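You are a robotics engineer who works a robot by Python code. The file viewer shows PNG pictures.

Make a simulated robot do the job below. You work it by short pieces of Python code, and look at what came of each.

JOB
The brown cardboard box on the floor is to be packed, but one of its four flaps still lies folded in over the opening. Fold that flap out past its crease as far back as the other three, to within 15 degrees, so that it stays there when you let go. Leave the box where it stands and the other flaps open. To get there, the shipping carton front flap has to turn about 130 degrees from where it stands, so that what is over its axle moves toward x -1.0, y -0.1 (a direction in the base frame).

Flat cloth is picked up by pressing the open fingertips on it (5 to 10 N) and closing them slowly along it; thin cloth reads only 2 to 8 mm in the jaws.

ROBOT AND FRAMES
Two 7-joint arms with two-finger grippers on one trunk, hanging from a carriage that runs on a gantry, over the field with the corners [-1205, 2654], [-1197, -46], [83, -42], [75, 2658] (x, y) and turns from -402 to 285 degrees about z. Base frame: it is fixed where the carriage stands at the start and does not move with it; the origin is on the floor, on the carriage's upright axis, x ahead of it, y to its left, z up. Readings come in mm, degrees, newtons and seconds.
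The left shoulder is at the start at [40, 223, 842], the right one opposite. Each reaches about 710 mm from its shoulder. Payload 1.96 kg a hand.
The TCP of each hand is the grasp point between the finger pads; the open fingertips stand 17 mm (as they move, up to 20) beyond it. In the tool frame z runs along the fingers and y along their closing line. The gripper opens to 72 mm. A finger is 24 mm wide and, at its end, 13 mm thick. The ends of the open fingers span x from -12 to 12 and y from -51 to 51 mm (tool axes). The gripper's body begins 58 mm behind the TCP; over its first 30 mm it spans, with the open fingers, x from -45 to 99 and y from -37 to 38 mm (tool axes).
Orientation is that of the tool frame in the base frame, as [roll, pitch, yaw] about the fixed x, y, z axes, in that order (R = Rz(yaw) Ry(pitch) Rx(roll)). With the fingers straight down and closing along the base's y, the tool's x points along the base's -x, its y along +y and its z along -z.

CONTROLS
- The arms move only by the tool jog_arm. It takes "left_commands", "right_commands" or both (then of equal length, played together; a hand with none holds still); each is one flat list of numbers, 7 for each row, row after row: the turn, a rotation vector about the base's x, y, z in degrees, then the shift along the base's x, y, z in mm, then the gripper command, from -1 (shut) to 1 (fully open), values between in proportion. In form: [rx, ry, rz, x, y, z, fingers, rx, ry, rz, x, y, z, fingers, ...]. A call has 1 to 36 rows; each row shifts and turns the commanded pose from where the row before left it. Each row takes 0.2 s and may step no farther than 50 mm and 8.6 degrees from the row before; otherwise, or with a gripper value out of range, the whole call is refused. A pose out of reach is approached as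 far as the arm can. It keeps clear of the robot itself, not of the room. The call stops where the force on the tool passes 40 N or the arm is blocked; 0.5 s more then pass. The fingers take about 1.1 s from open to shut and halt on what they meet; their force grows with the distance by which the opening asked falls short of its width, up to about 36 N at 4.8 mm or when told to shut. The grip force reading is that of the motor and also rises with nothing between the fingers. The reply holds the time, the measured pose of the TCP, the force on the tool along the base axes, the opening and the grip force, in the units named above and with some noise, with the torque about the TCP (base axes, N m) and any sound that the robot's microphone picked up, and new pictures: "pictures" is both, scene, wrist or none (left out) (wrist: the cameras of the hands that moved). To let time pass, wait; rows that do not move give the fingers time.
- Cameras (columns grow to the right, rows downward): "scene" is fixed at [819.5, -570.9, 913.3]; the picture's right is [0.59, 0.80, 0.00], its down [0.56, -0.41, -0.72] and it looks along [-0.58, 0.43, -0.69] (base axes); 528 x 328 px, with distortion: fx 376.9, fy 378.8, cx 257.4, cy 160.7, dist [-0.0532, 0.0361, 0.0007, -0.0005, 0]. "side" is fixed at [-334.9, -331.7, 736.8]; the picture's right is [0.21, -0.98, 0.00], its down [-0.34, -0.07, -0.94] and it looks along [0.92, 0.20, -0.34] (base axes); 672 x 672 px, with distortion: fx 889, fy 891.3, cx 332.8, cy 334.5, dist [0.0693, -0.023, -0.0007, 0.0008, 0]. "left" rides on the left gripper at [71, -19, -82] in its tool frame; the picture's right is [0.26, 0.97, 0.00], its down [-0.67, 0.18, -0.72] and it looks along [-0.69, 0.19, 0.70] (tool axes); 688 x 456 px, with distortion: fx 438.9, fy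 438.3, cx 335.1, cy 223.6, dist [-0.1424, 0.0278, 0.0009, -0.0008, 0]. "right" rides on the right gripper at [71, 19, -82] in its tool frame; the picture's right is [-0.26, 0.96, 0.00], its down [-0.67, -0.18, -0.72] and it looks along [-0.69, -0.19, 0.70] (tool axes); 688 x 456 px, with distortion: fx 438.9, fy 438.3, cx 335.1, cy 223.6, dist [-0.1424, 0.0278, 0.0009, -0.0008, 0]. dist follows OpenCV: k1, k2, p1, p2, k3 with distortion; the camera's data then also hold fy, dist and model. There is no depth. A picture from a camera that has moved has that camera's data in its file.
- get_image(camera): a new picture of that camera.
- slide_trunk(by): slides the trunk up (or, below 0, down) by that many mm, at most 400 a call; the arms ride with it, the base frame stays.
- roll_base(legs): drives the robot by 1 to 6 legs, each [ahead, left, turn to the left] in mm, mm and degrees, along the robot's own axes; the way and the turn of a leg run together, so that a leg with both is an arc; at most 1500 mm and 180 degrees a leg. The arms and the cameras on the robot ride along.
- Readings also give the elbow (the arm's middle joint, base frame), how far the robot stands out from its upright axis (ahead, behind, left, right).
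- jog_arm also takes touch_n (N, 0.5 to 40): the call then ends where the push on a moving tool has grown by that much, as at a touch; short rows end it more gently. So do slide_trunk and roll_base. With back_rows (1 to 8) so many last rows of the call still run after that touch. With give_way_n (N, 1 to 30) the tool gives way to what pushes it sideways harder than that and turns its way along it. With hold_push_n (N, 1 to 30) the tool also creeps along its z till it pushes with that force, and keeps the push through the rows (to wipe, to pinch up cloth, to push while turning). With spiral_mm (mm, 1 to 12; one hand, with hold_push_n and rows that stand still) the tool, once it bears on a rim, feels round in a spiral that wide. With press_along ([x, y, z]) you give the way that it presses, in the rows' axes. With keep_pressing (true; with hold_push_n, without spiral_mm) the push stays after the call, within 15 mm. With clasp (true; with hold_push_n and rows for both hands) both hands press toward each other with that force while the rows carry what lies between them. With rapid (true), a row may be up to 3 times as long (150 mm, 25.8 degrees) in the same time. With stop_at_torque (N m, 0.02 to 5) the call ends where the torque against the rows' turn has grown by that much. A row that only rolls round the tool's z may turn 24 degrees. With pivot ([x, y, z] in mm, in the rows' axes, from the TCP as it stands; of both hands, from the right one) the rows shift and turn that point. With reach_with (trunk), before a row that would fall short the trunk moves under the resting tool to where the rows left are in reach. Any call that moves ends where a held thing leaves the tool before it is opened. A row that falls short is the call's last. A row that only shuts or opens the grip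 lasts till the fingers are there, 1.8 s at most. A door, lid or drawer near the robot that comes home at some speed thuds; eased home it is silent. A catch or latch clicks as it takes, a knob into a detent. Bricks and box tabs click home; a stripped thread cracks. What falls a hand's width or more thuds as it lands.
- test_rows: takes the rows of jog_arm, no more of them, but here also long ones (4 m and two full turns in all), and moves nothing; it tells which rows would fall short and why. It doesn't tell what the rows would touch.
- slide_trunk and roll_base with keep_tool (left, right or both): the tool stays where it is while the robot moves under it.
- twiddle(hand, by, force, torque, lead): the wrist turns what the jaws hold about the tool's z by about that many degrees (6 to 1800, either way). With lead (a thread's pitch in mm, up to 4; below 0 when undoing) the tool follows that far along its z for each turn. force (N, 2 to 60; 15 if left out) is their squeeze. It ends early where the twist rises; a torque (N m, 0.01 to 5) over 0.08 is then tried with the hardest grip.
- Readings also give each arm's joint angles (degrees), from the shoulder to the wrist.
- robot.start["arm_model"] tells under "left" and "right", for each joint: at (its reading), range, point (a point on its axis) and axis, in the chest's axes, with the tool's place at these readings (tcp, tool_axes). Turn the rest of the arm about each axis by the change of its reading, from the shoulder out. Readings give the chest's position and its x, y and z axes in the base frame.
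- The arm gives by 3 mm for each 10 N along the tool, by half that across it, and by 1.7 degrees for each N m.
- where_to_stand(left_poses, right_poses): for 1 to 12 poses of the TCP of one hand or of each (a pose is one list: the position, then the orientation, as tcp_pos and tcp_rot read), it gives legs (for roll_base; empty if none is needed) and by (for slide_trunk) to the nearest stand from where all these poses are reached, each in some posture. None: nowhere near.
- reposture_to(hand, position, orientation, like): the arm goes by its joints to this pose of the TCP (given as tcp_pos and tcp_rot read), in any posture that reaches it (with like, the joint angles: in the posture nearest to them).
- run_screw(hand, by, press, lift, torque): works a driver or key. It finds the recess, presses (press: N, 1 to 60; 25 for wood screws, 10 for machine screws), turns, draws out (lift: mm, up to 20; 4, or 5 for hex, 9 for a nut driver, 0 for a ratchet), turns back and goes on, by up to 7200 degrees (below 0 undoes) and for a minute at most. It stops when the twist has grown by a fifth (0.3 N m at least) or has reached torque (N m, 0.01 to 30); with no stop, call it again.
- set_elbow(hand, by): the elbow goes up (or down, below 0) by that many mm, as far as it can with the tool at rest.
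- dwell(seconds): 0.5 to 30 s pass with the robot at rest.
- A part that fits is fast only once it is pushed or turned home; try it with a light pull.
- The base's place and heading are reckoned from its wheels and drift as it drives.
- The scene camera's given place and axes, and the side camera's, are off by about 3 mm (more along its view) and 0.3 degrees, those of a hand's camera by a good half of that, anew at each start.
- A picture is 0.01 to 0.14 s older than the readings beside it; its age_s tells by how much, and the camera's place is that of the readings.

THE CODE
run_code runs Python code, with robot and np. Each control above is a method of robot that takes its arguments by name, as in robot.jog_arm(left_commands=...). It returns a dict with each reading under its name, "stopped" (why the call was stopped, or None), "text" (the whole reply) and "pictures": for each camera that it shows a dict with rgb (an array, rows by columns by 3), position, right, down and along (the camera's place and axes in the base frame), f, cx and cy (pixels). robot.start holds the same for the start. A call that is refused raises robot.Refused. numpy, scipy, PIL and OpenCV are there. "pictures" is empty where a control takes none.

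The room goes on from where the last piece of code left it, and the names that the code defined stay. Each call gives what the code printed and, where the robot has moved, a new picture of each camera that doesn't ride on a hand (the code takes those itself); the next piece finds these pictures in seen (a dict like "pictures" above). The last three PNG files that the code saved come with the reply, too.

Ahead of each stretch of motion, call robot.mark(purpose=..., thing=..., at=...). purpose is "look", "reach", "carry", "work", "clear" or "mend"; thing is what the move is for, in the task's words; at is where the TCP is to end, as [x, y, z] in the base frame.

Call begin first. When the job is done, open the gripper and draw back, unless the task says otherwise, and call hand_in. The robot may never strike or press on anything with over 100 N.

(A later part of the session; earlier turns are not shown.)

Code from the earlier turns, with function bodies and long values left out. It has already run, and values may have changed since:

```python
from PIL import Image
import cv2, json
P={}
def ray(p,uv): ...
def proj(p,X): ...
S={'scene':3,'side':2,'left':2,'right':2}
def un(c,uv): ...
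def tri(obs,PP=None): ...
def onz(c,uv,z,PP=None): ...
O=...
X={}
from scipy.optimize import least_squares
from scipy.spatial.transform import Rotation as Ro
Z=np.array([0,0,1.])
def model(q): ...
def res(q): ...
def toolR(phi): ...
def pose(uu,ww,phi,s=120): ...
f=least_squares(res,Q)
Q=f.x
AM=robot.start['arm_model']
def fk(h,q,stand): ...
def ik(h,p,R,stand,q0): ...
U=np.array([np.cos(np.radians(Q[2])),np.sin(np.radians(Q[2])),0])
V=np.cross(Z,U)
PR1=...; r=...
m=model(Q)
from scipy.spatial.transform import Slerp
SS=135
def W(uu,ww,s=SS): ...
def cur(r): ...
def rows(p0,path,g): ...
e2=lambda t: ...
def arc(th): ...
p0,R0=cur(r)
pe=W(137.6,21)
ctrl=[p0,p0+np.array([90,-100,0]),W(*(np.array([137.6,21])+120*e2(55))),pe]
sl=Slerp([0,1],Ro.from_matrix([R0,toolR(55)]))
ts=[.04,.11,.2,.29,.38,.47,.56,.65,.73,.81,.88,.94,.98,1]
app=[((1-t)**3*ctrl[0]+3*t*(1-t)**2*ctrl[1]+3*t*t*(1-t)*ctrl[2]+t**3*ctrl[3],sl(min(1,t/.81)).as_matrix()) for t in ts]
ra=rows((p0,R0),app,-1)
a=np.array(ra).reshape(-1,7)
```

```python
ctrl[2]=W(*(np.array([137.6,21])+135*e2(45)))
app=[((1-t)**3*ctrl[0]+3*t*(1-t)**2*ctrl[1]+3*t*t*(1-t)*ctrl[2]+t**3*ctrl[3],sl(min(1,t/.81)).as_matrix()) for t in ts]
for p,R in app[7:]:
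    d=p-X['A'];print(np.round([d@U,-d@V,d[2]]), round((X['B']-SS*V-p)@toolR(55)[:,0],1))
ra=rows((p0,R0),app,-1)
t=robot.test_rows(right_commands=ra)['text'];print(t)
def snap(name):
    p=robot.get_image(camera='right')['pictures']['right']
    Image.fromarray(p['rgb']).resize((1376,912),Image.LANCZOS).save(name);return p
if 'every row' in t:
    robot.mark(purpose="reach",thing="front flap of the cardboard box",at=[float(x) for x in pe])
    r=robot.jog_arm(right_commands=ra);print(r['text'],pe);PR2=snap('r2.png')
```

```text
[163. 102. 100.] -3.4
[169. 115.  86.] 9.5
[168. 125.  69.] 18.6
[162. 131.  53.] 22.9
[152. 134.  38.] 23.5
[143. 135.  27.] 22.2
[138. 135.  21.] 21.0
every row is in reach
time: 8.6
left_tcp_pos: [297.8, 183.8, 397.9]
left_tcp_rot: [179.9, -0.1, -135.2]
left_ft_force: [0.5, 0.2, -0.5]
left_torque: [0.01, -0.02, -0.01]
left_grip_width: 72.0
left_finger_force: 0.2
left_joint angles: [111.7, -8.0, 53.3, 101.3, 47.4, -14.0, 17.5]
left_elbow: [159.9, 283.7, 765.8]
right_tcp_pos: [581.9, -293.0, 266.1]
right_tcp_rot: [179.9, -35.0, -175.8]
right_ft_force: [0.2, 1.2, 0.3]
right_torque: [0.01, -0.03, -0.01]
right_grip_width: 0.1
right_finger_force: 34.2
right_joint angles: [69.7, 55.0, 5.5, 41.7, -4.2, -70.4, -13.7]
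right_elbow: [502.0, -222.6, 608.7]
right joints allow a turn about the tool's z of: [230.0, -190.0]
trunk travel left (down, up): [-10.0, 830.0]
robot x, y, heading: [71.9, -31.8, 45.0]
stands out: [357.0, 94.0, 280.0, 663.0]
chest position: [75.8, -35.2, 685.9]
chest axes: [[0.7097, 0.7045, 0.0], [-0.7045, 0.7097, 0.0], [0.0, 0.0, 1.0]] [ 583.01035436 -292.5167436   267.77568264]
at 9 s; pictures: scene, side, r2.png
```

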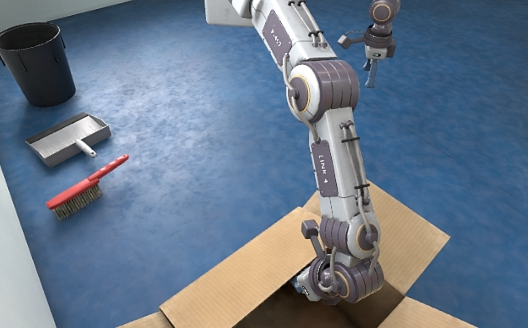

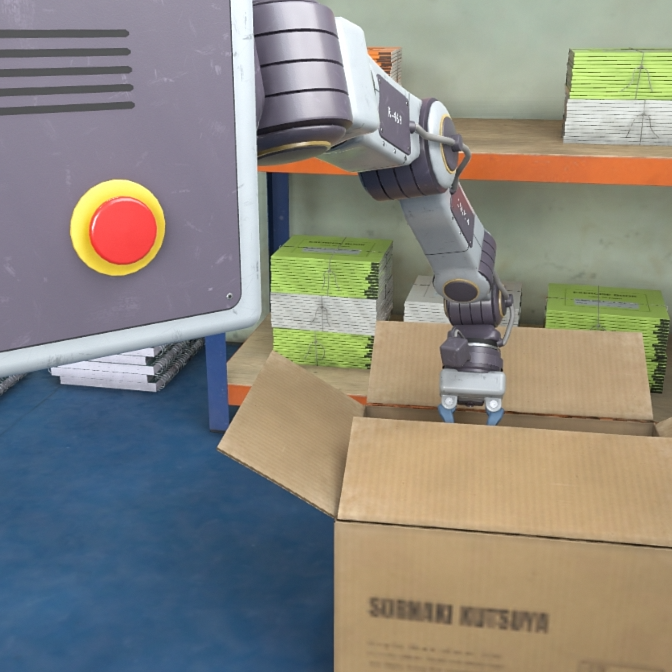

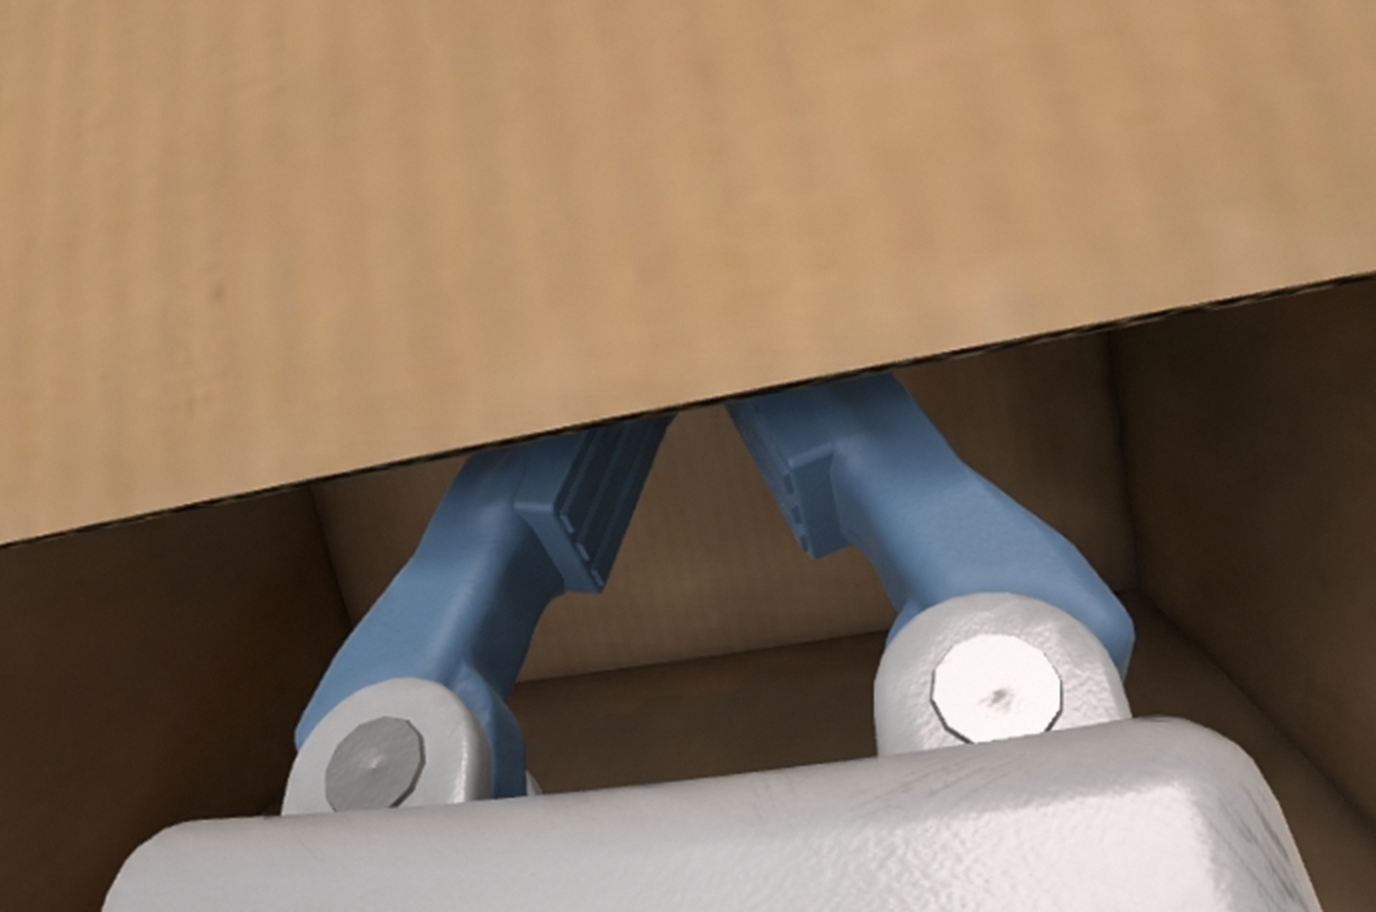

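```python
path=[arc(t) for t in [21,24,28,32,36,40,45,50,55,60,65,70,75]]
robot.mark(purpose="work",thing="front flap of the cardboard box",at=[float(x) for x in path[-1][0]])
r=robot.jog_arm(right_commands=rows(app[-1],path,-1));last=path[-1]
def show(r): print({k:r[k] for k in r if k.startswith('right_') or k in('stopped','time')}, [l for l in r['text'].split('\n') if 'sound' in l or 'mean' in l])
show(r);print(last[0]);PR3=snap('r3.png')
```

```text
{'stopped': None, 'time': 11.7, 'right_tcp_pos': [490.9, -299.4, 367.1], 'right_tcp_rot': [179.9, -34.9, -175.7], 'right_ft_force': [0.1, 0.1, 0.0], 'right_torque': [0.02, 0.01, 0.0], 'right_grip_width': 0.1, 'right_finger_force': 34.3, 'right_joint angles': [124.3, 49.3, -40.6, 96.7, 0.4, -48.0, -22.9], 'right_elbow': [510.0, -213.7, 755.7]} []
[ 492.45573372 -299.08527807  365.84881868]
at 12 s; pictures: scene, side, r3.png
```

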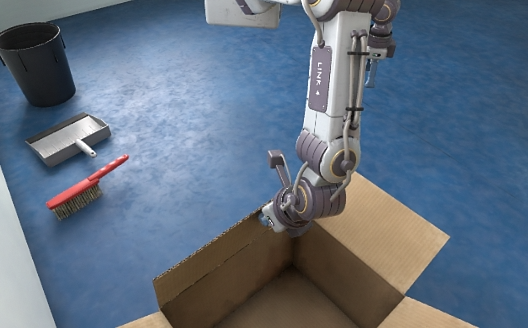

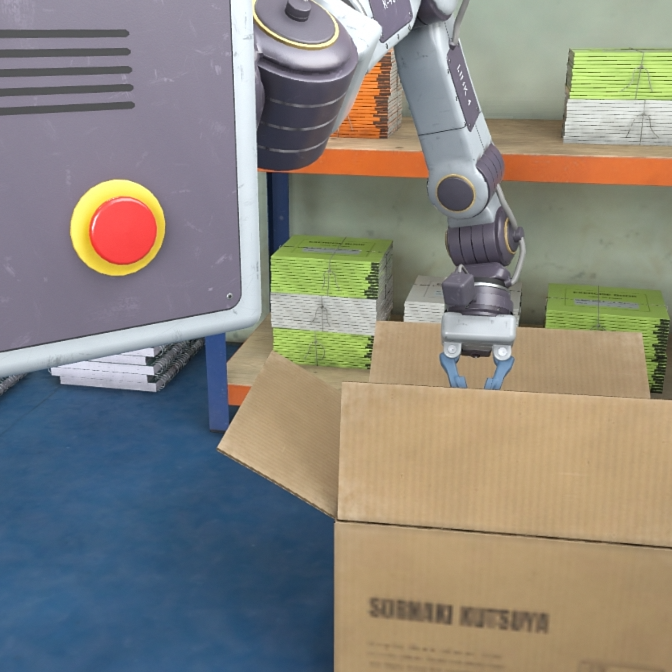

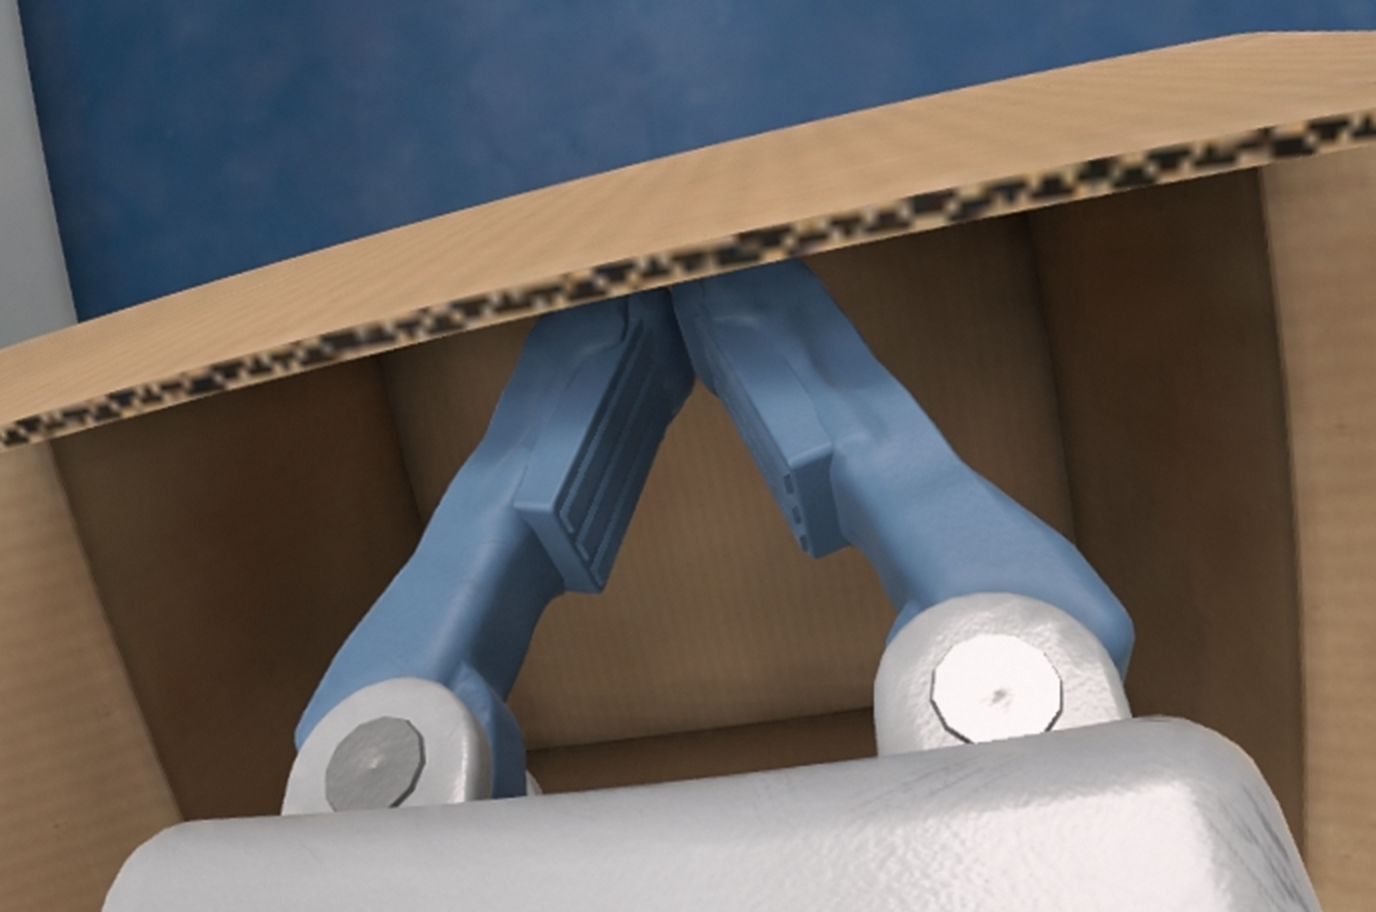

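```python
def boxshift():
    p=robot.get_image(camera='side')['pictures']['side']
    out=[]
    for (x,y,w,h) in [(365,590,190,50),(208,430,40,40)]:
        T=P['side']['rgb'][y:y+h,x:x+w];I=p['rgb'][y-30:y+h+30,x-30:x+w+30]
        mm=cv2.minMaxLoc(cv2.matchTemplate(np.ascontiguousarray(I),np.ascontiguousarray(T),cv2.TM_CCOEFF_NORMED));out.append((mm[3][0]-30,mm[3][1]-30,round(mm[1],2)))
    return out,p
path=[arc(t) for t in [79,85,91,97,103,108]]
robot.mark(purpose="work",thing="front flap of the cardboard box",at=[float(x) for x in arc(155)[0]])
r=robot.jog_arm(right_commands=rows(last,path,-1));last=path[-1];show(r)
o,_=boxshift();print(o)
if not r['stopped'] and max(abs(v) for t in o for v in t[:2])<=3:
    path=[arc(t) for t in [113,119,125,131,137,143,149,155]]
    r=robot.jog_arm(right_commands=rows(last,path,-1));last=path[-1];show(r)
    print(boxshift()[0])
PR4=snap('r4.png')
```

```text
{'stopped': None, 'time': 13.5, 'right_tcp_pos': [422.8, -304.9, 368.2], 'right_tcp_rot': [179.8, -33.1, -175.6], 'right_ft_force': [0.4, -0.4, -0.7], 'right_torque': [-0.01, 0.03, 0.03], 'right_grip_width': 0.1, 'right_finger_force': 34.1, 'right_joint angles': [129.9, 47.8, -49.4, 114.0, -2.0, -32.9, -26.1], 'right_elbow': [502.6, -216.0, 773.9]} []
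[(0, 0, 1.0), (0, 0, 1.0)]
{'stopped': None, 'time': 15.6, 'right_tcp_pos': [346.5, -311.0, 314.1], 'right_tcp_rot': [-180.0, -21.7, -175.8], 'right_ft_force': [-0.5, 0.0, 5.8], 'right_torque': [-0.02, 0.08, 0.06], 'right_grip_width': 0.1, 'right_finger_force': 31.0, 'right_joint angles': [126.0, 62.4, -50.1, 124.9, -4.6, -0.2, -34.8], 'right_elbow': [494.8, -270.1, 733.3]} []
[(0, 5, 0.99), (-4, 7, 0.98)]
at 16 s; pictures: scene, side, r4.png
```

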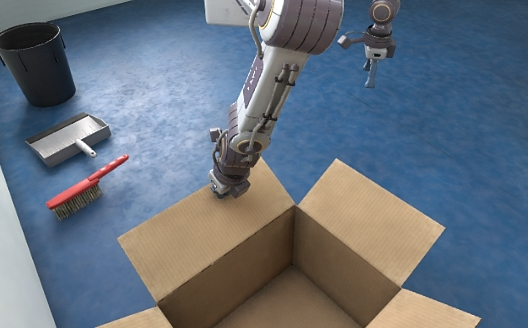

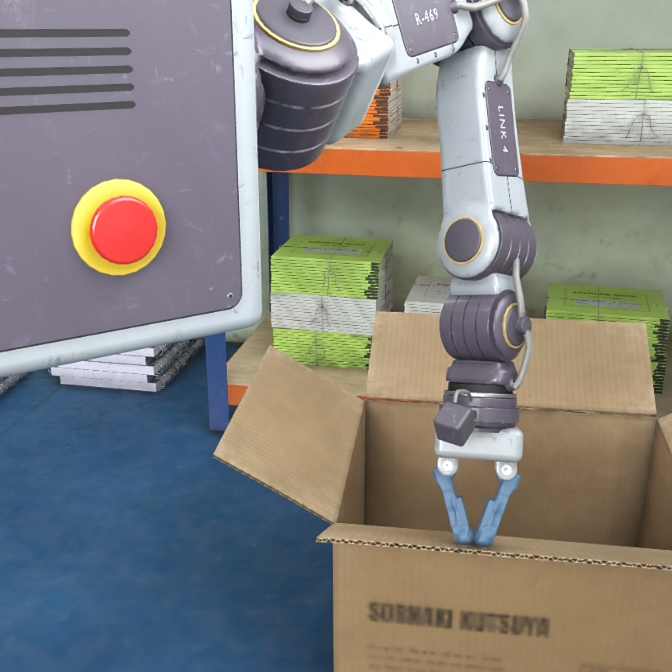

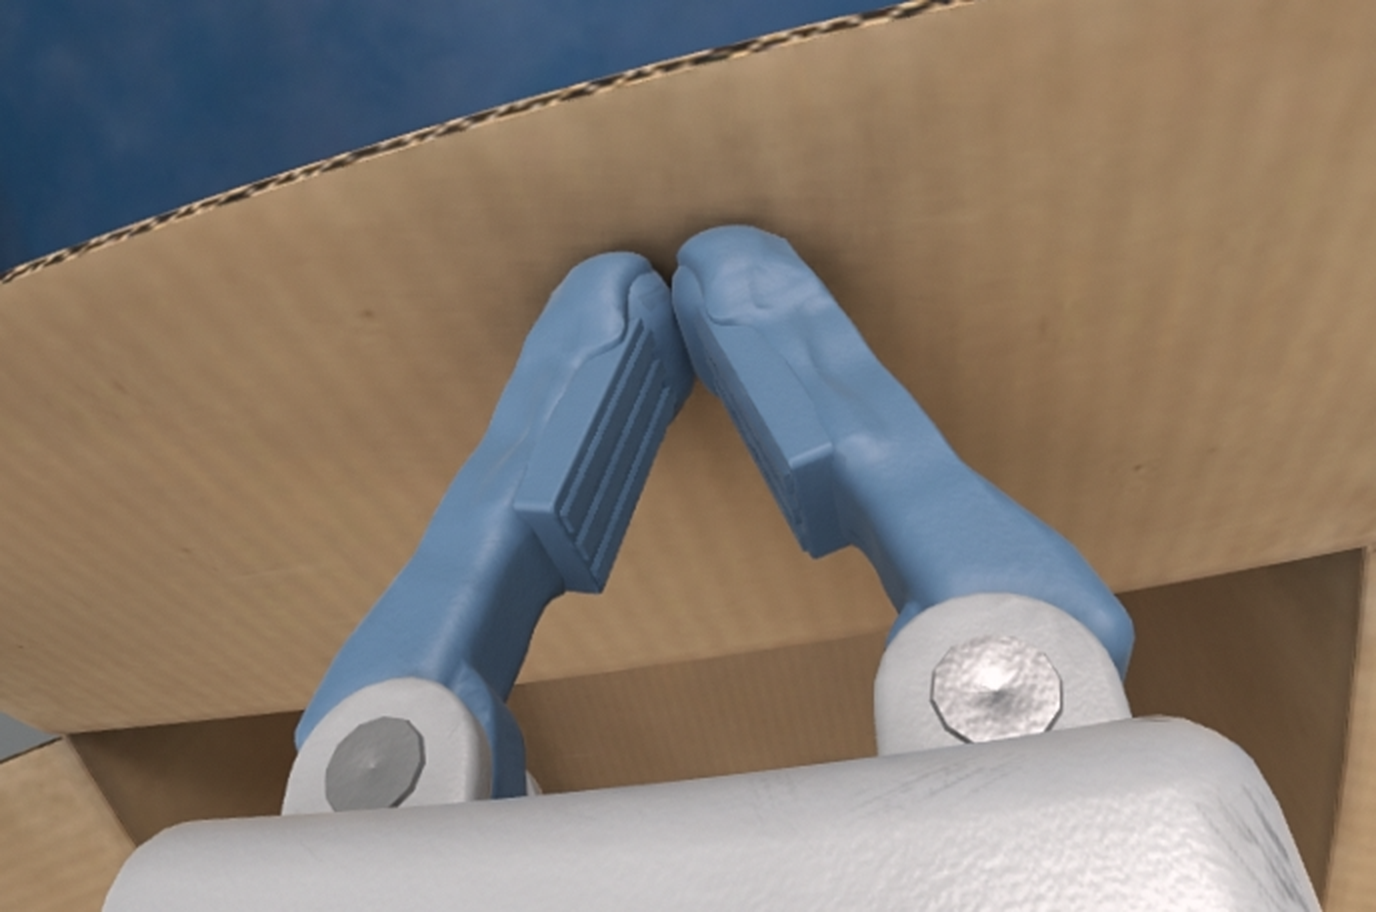

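```python
P4={c:robot.get_image(camera=c)['pictures'][c] for c in ['scene','side','left']};P4['right']=PR4
for c in ['scene','side','left']:
    im=Image.fromarray(P4[c]['rgb']);im.resize((im.width*S[c],im.height*S[c]),Image.LANCZOS).save(f'{c}4.png')
print(last[0])
```

```text
[ 347.76211427 -309.58087752  313.55015591]
at 16 s; pictures: scene4.png, side4.png, left4.png
```

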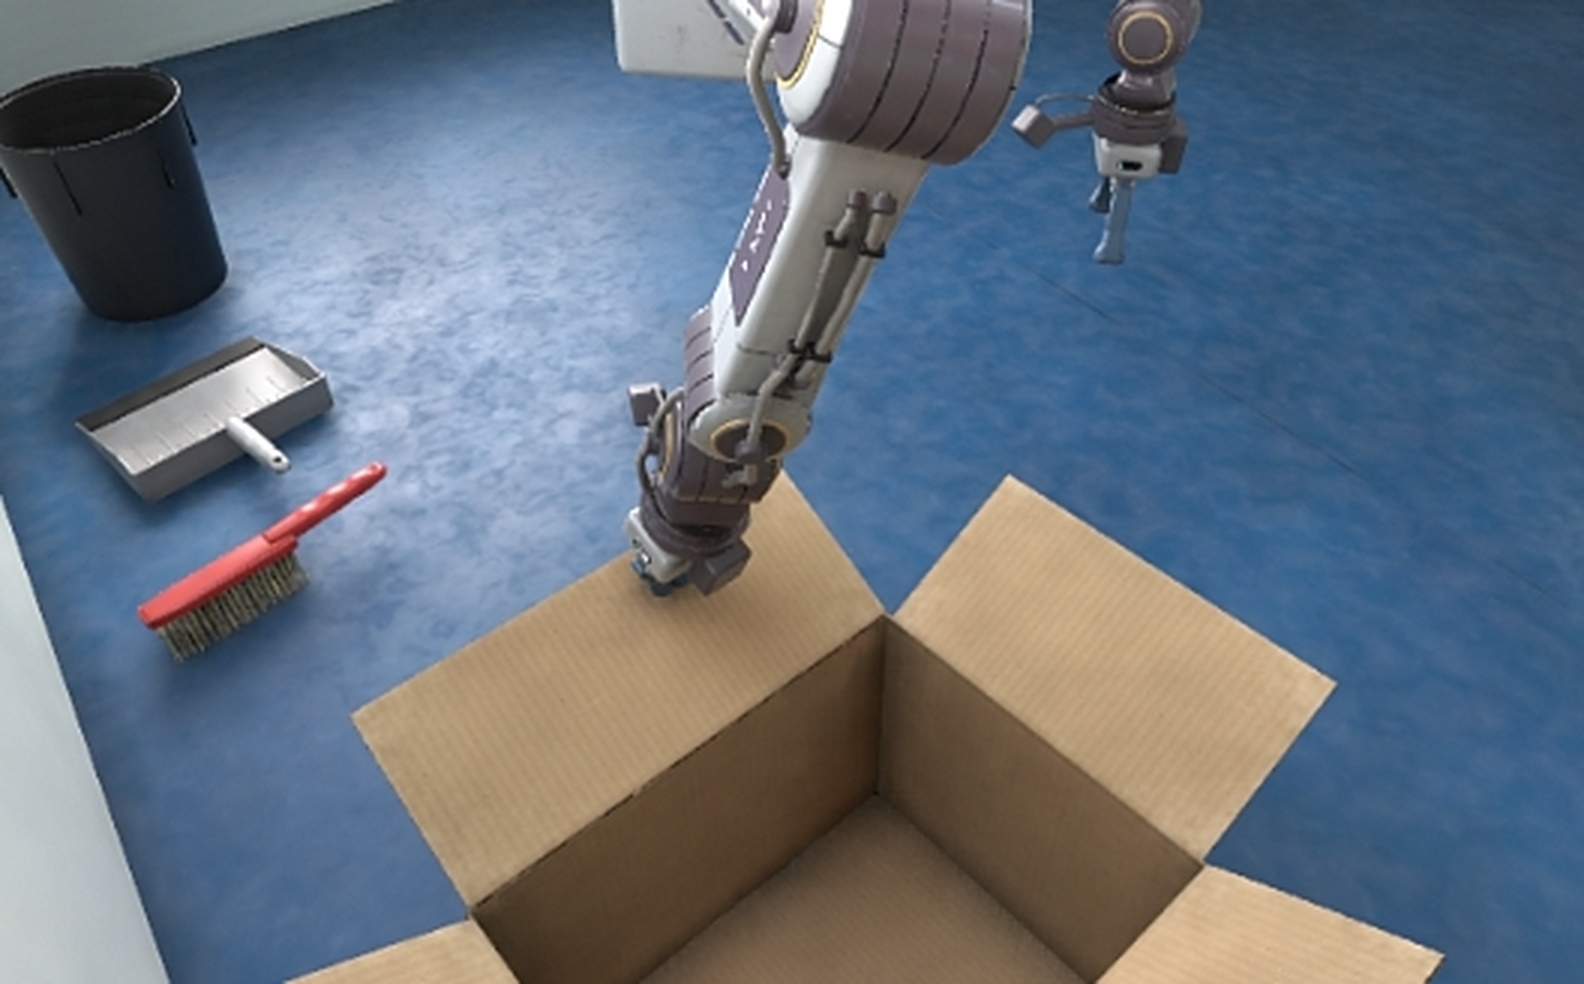

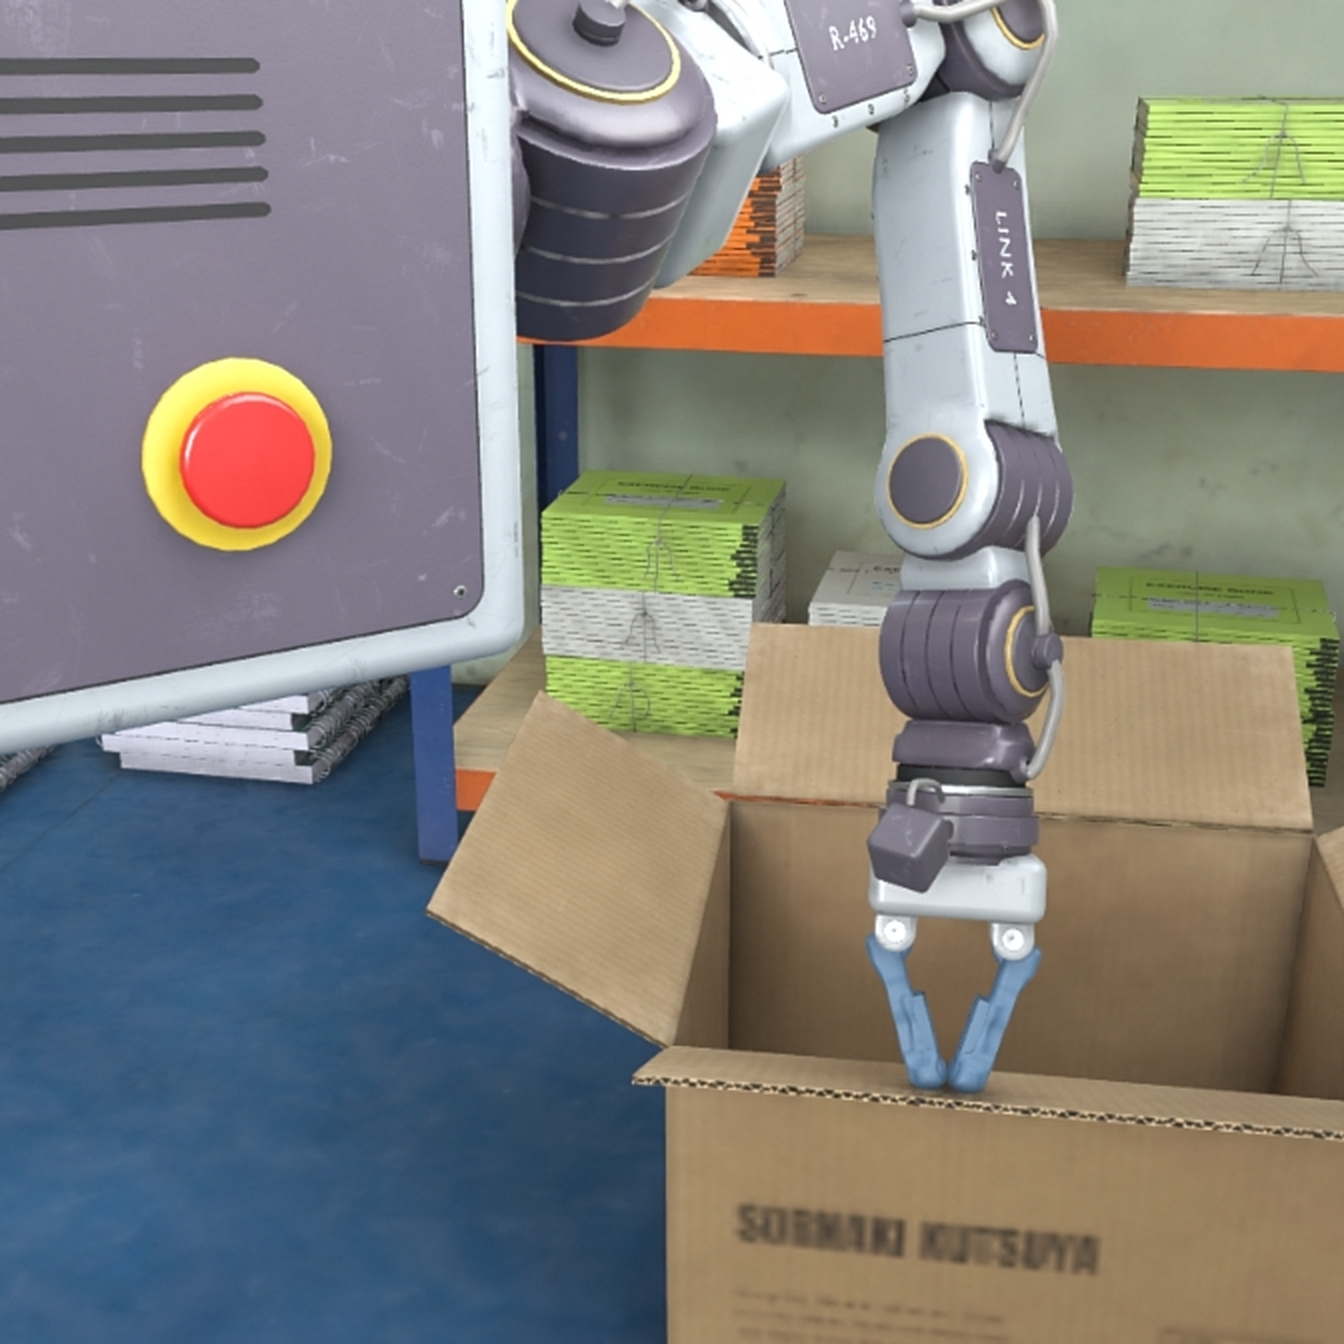

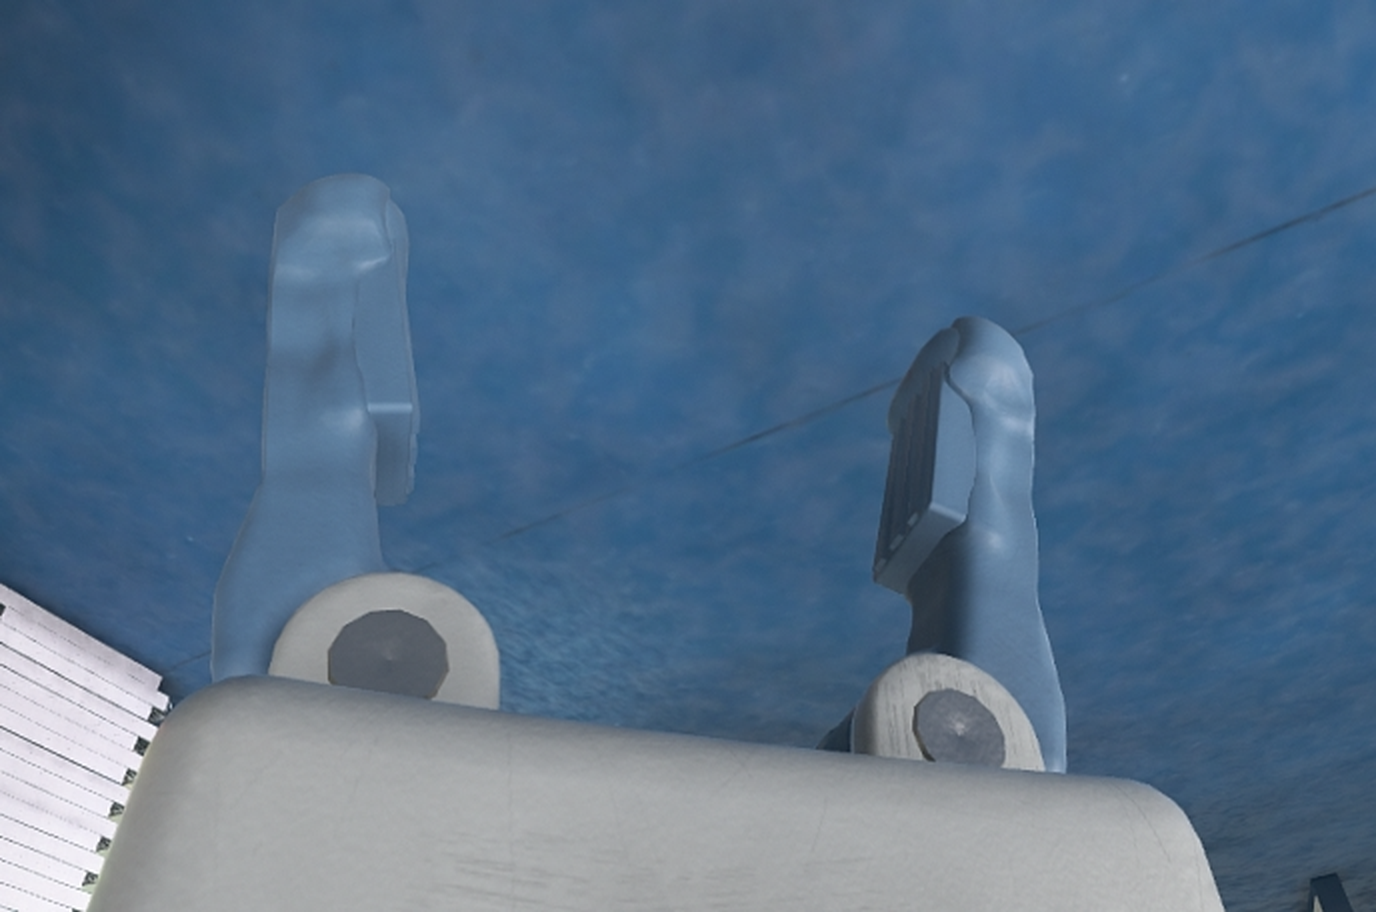

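```python
O4={'E':dict(scene=(1008,475),side=(427,911)),'F':dict(scene=(1336,683),side=(541,691)),'G':dict(scene=(1204,864),side=(729,802)),'A':dict(scene=(886,613),side=(673,1047))}
X4={}
for k,o in O4.items():
    X4[k],e=tri(o,P4);print(k,X4[k].round(1),(X4[k]-X[k]).round(1),e)
def flapang(c,uv,PP,hinge,L=140.5):
    ts=np.arange(60,220,.25);pts=hinge+L*(np.cos(np.radians(ts))[:,None]*U+np.sin(np.radians(ts))[:,None]*Z)
    d=np.linalg.norm(proj(PP[c],pts)-un(c,uv),axis=1);return ts[d.argmin()],d.min().round(1)
sh=-9*U
print(flapang('side',(634,1079),P4,m['A']+sh),flapang('scene',(352,715),P4,m['C']+sh))
```

```text
E [416.1 -46.2 315.4] [-16.8  -2.6   0.5] {'scene': [0.4, -0.4], 'side': [1.0, 0.9]}
F [688.8 -26.8 329.8] [-15.4  -3.2  14.9] {'scene': [0.5, -0.4], 'side': [0.7, 0.6]}
G [ 704.2 -147.8  256.9] [-12.1  -0.8  12.4] {'scene': [0.7, -0.6], 'side': [1.0, 0.7]}
A [ 424.8 -170.9  248.3] [-11.2  -3.1   1.6] {'scene': [0.7, -0.5], 'side': [1.7, 1.1]}
(np.float64(153.25), np.float64(0.4)) (np.float64(148.0), np.float64(3.5))
at 16 s; pictures: none, as the robot has not moved
```

```python
dr=np.cos(np.radians(66))*U+np.sin(np.radians(66))*Z
pa,Ra=last
path=[(pa+d*dr,Ra) for d in [1.5,3.5,5.5,7.5,9.5,12,15,20,28,38]]
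robot.mark(purpose="clear",thing="front flap of the cardboard box",at=[float(x) for x in pa+150*dr])
r=robot.jog_arm(right_commands=rows(last,path,-1));last=path[-1];show(r)
print(boxshift()[0])
P5={c:robot.get_image(camera=c)['pictures'][c] for c in ['scene','side','right']}
for c in P5:
    im=Image.fromarray(P5[c]['rgb']);im.resize((im.width*S[c],im.height*S[c]),Image.LANCZOS).save(f'{c}5.png')
```

```text
{'stopped': None, 'time': 18.0, 'right_tcp_pos': [363.1, -309.0, 346.8], 'right_tcp_rot': [179.9, -21.6, -175.8], 'right_ft_force': [0.2, 0.1, -0.4], 'right_torque': [0.02, 0.06, 0.01], 'right_grip_width': 0.1, 'right_finger_force': 34.6, 'right_joint angles': [130.6, 53.2, -57.6, 128.8, -9.7, -4.9, -33.6], 'right_elbow': [497.5, -243.0, 764.6]} []
[(0, 0, 0.99), (0, 0, 0.99)]
at 18 s; pictures: scene, side, scene5.png, side5.png, right5.png
```

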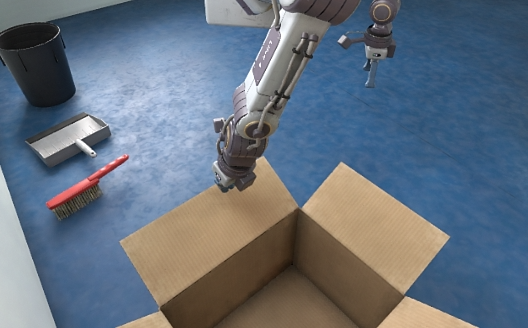

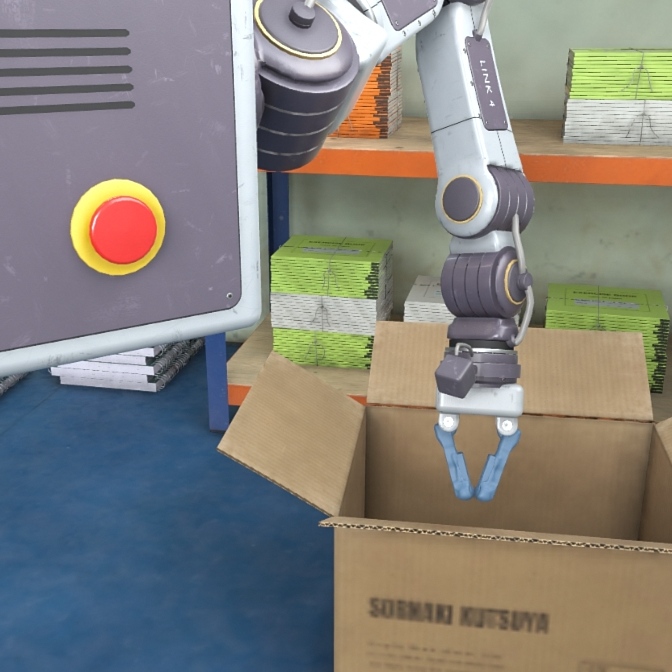

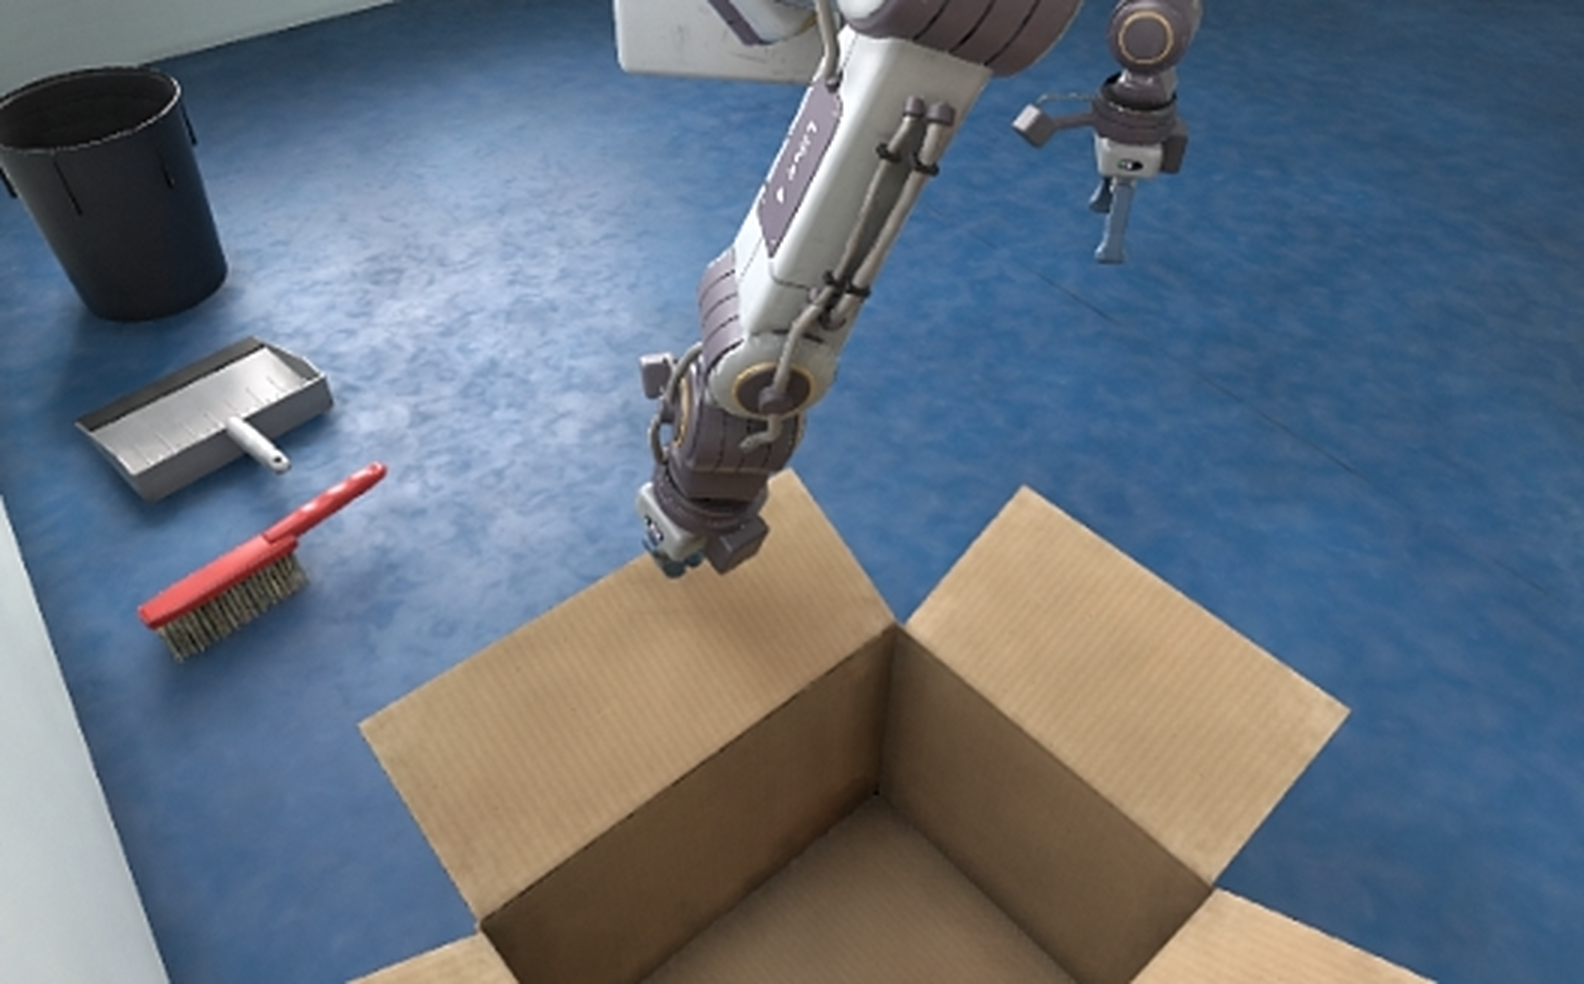

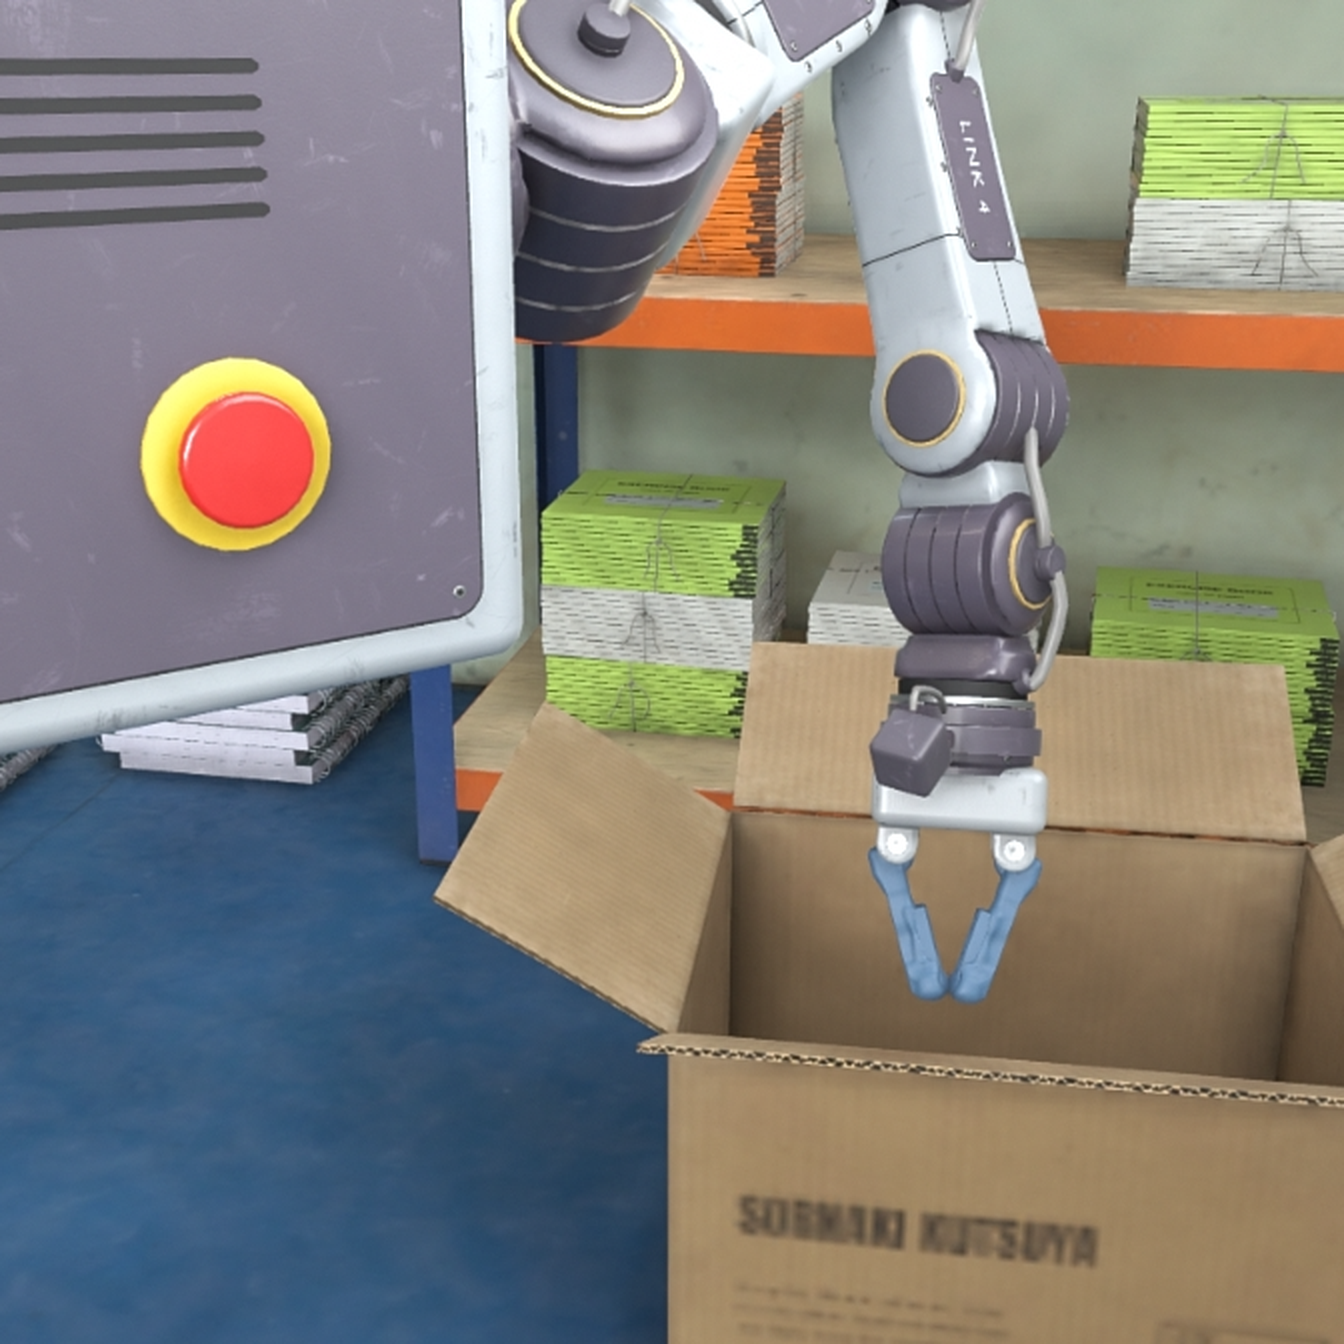

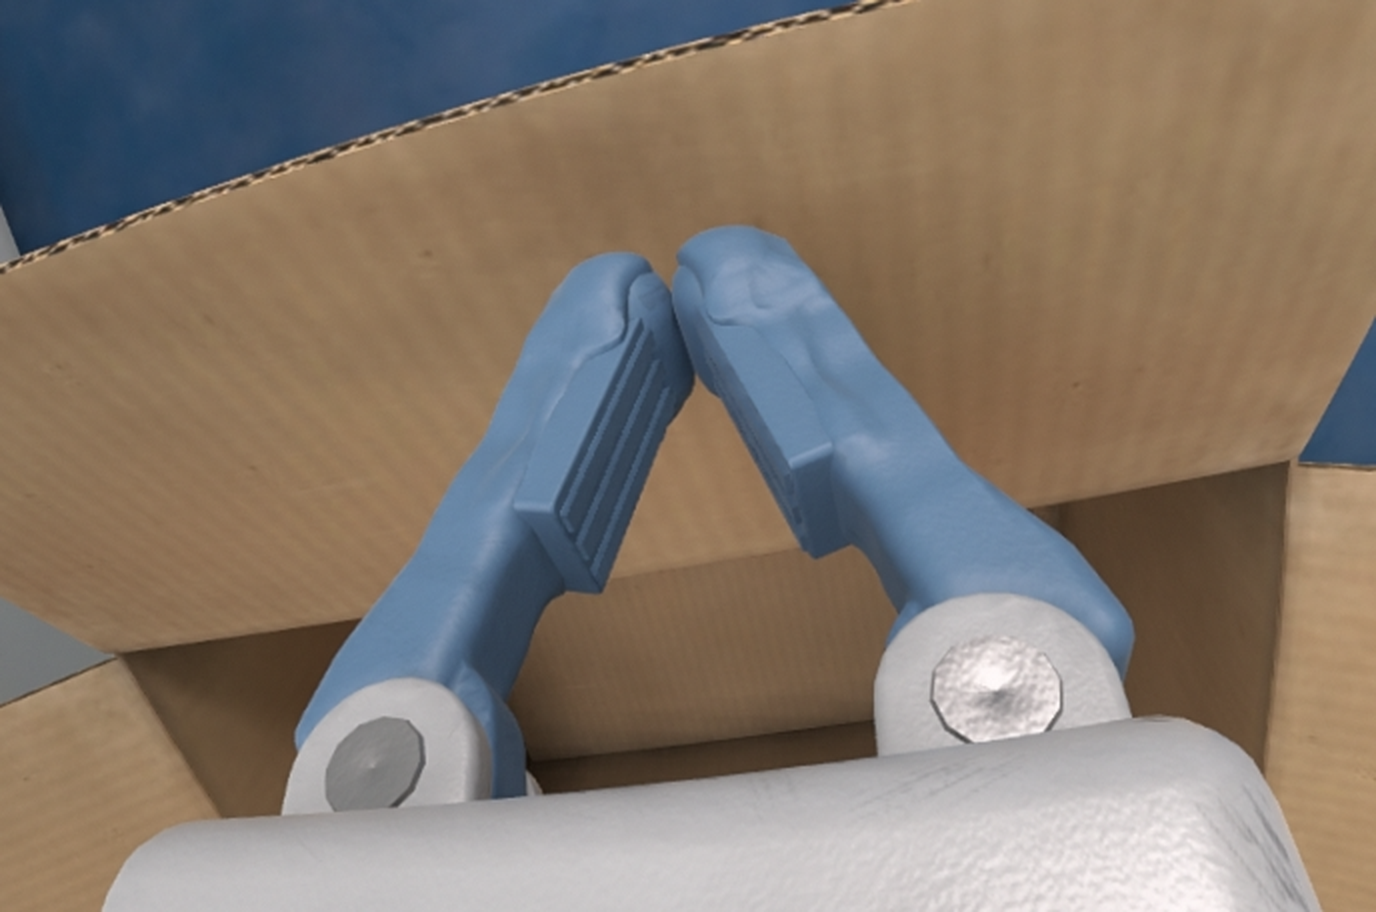

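```python
Bn,e=tri(dict(scene=(791,468),side=(638,1047)),P5);d=Bn-m['A']
print(Bn,e,np.degrees(np.arctan2(d[2],d@U)),flapang('side',(638,1047),P5,m['A']))
pa,Ra=last
dv=60*U+90*Z
path=[(pa+t*dv,Ra) for t in [.1,.28,.5,.72,.9,1]]
rr=rows(last,path,1);t=robot.test_rows(right_commands=rr)['text'];print(t)
if 'every row' in t:
    robot.mark(purpose="clear",thing="front flap of the cardboard box",at=[float(x) for x in path[-1][0]])
    r=robot.jog_arm(right_commands=rr);last=path[-1]
    r=robot.dwell(seconds=2);show(r)
    o,p=boxshift();print(o)
    T=P5['side']['rgb'][510:545,305:360];I=p['rgb'][480:575,275:390]
    print(cv2.minMaxLoc(cv2.matchTemplate(np.ascontiguousarray(I),np.ascontiguousarray(T),cv2.TM_CCOEFF_NORMED)))
```

```text
[ 312.90197013 -178.78430192  318.42843494] {'scene': [0.4, -0.3], 'side': [1.2, 0.8]} 149.99565387743309 (np.float64(149.75), np.float64(0.3))
every row is in reach
{'stopped': None, 'time': 21.6, 'right_tcp_pos': [423.3, -304.8, 437.2], 'right_tcp_rot': [179.6, -21.7, -175.6], 'right_ft_force': [0.1, -0.2, 0.1], 'right_mean force': [-0.13, -0.04, -0.05], 'right_torque': [0.03, -0.01, -0.02], 'right_grip_width': 72.1, 'right_finger_force': 0.0, 'right_joint angles': [141.8, 32.1, -69.8, 129.3, -15.6, -26.9, -30.1], 'right_elbow': [471.5, -182.8, 843.6]} ['left_mean force: [-0.03, 0.09, -0.09]', 'right_mean force: [-0.13, -0.04, -0.05]']
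[(0, 0, 0.99), (0, 0, 0.99)]
(-0.5714558959007263, 0.9975970983505249, (52, 0), (30, 30))
at 22 s; pictures: scene, side
```

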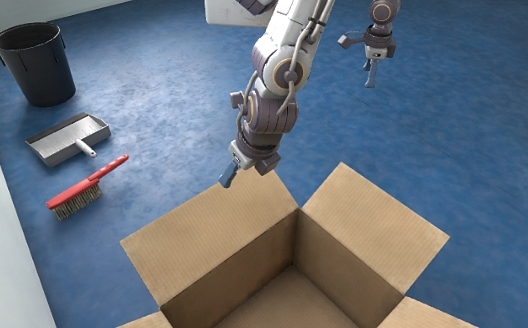

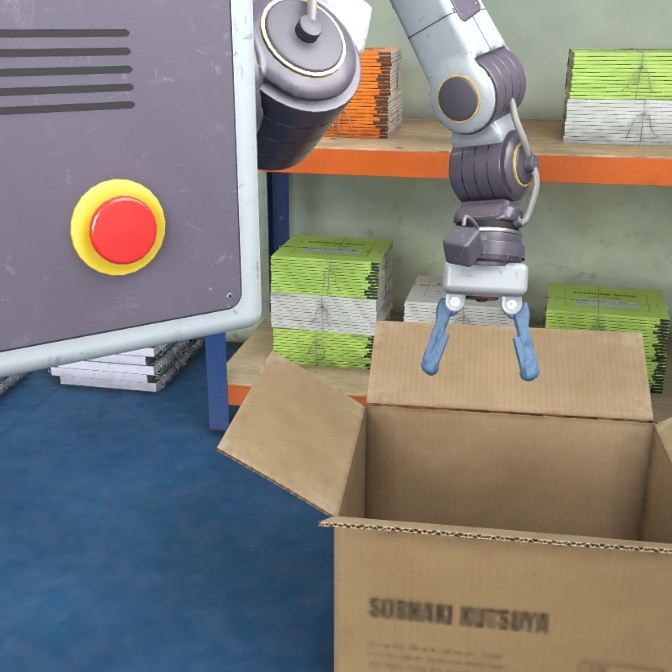

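Request:
hand_in()

```text
Handed in.
```

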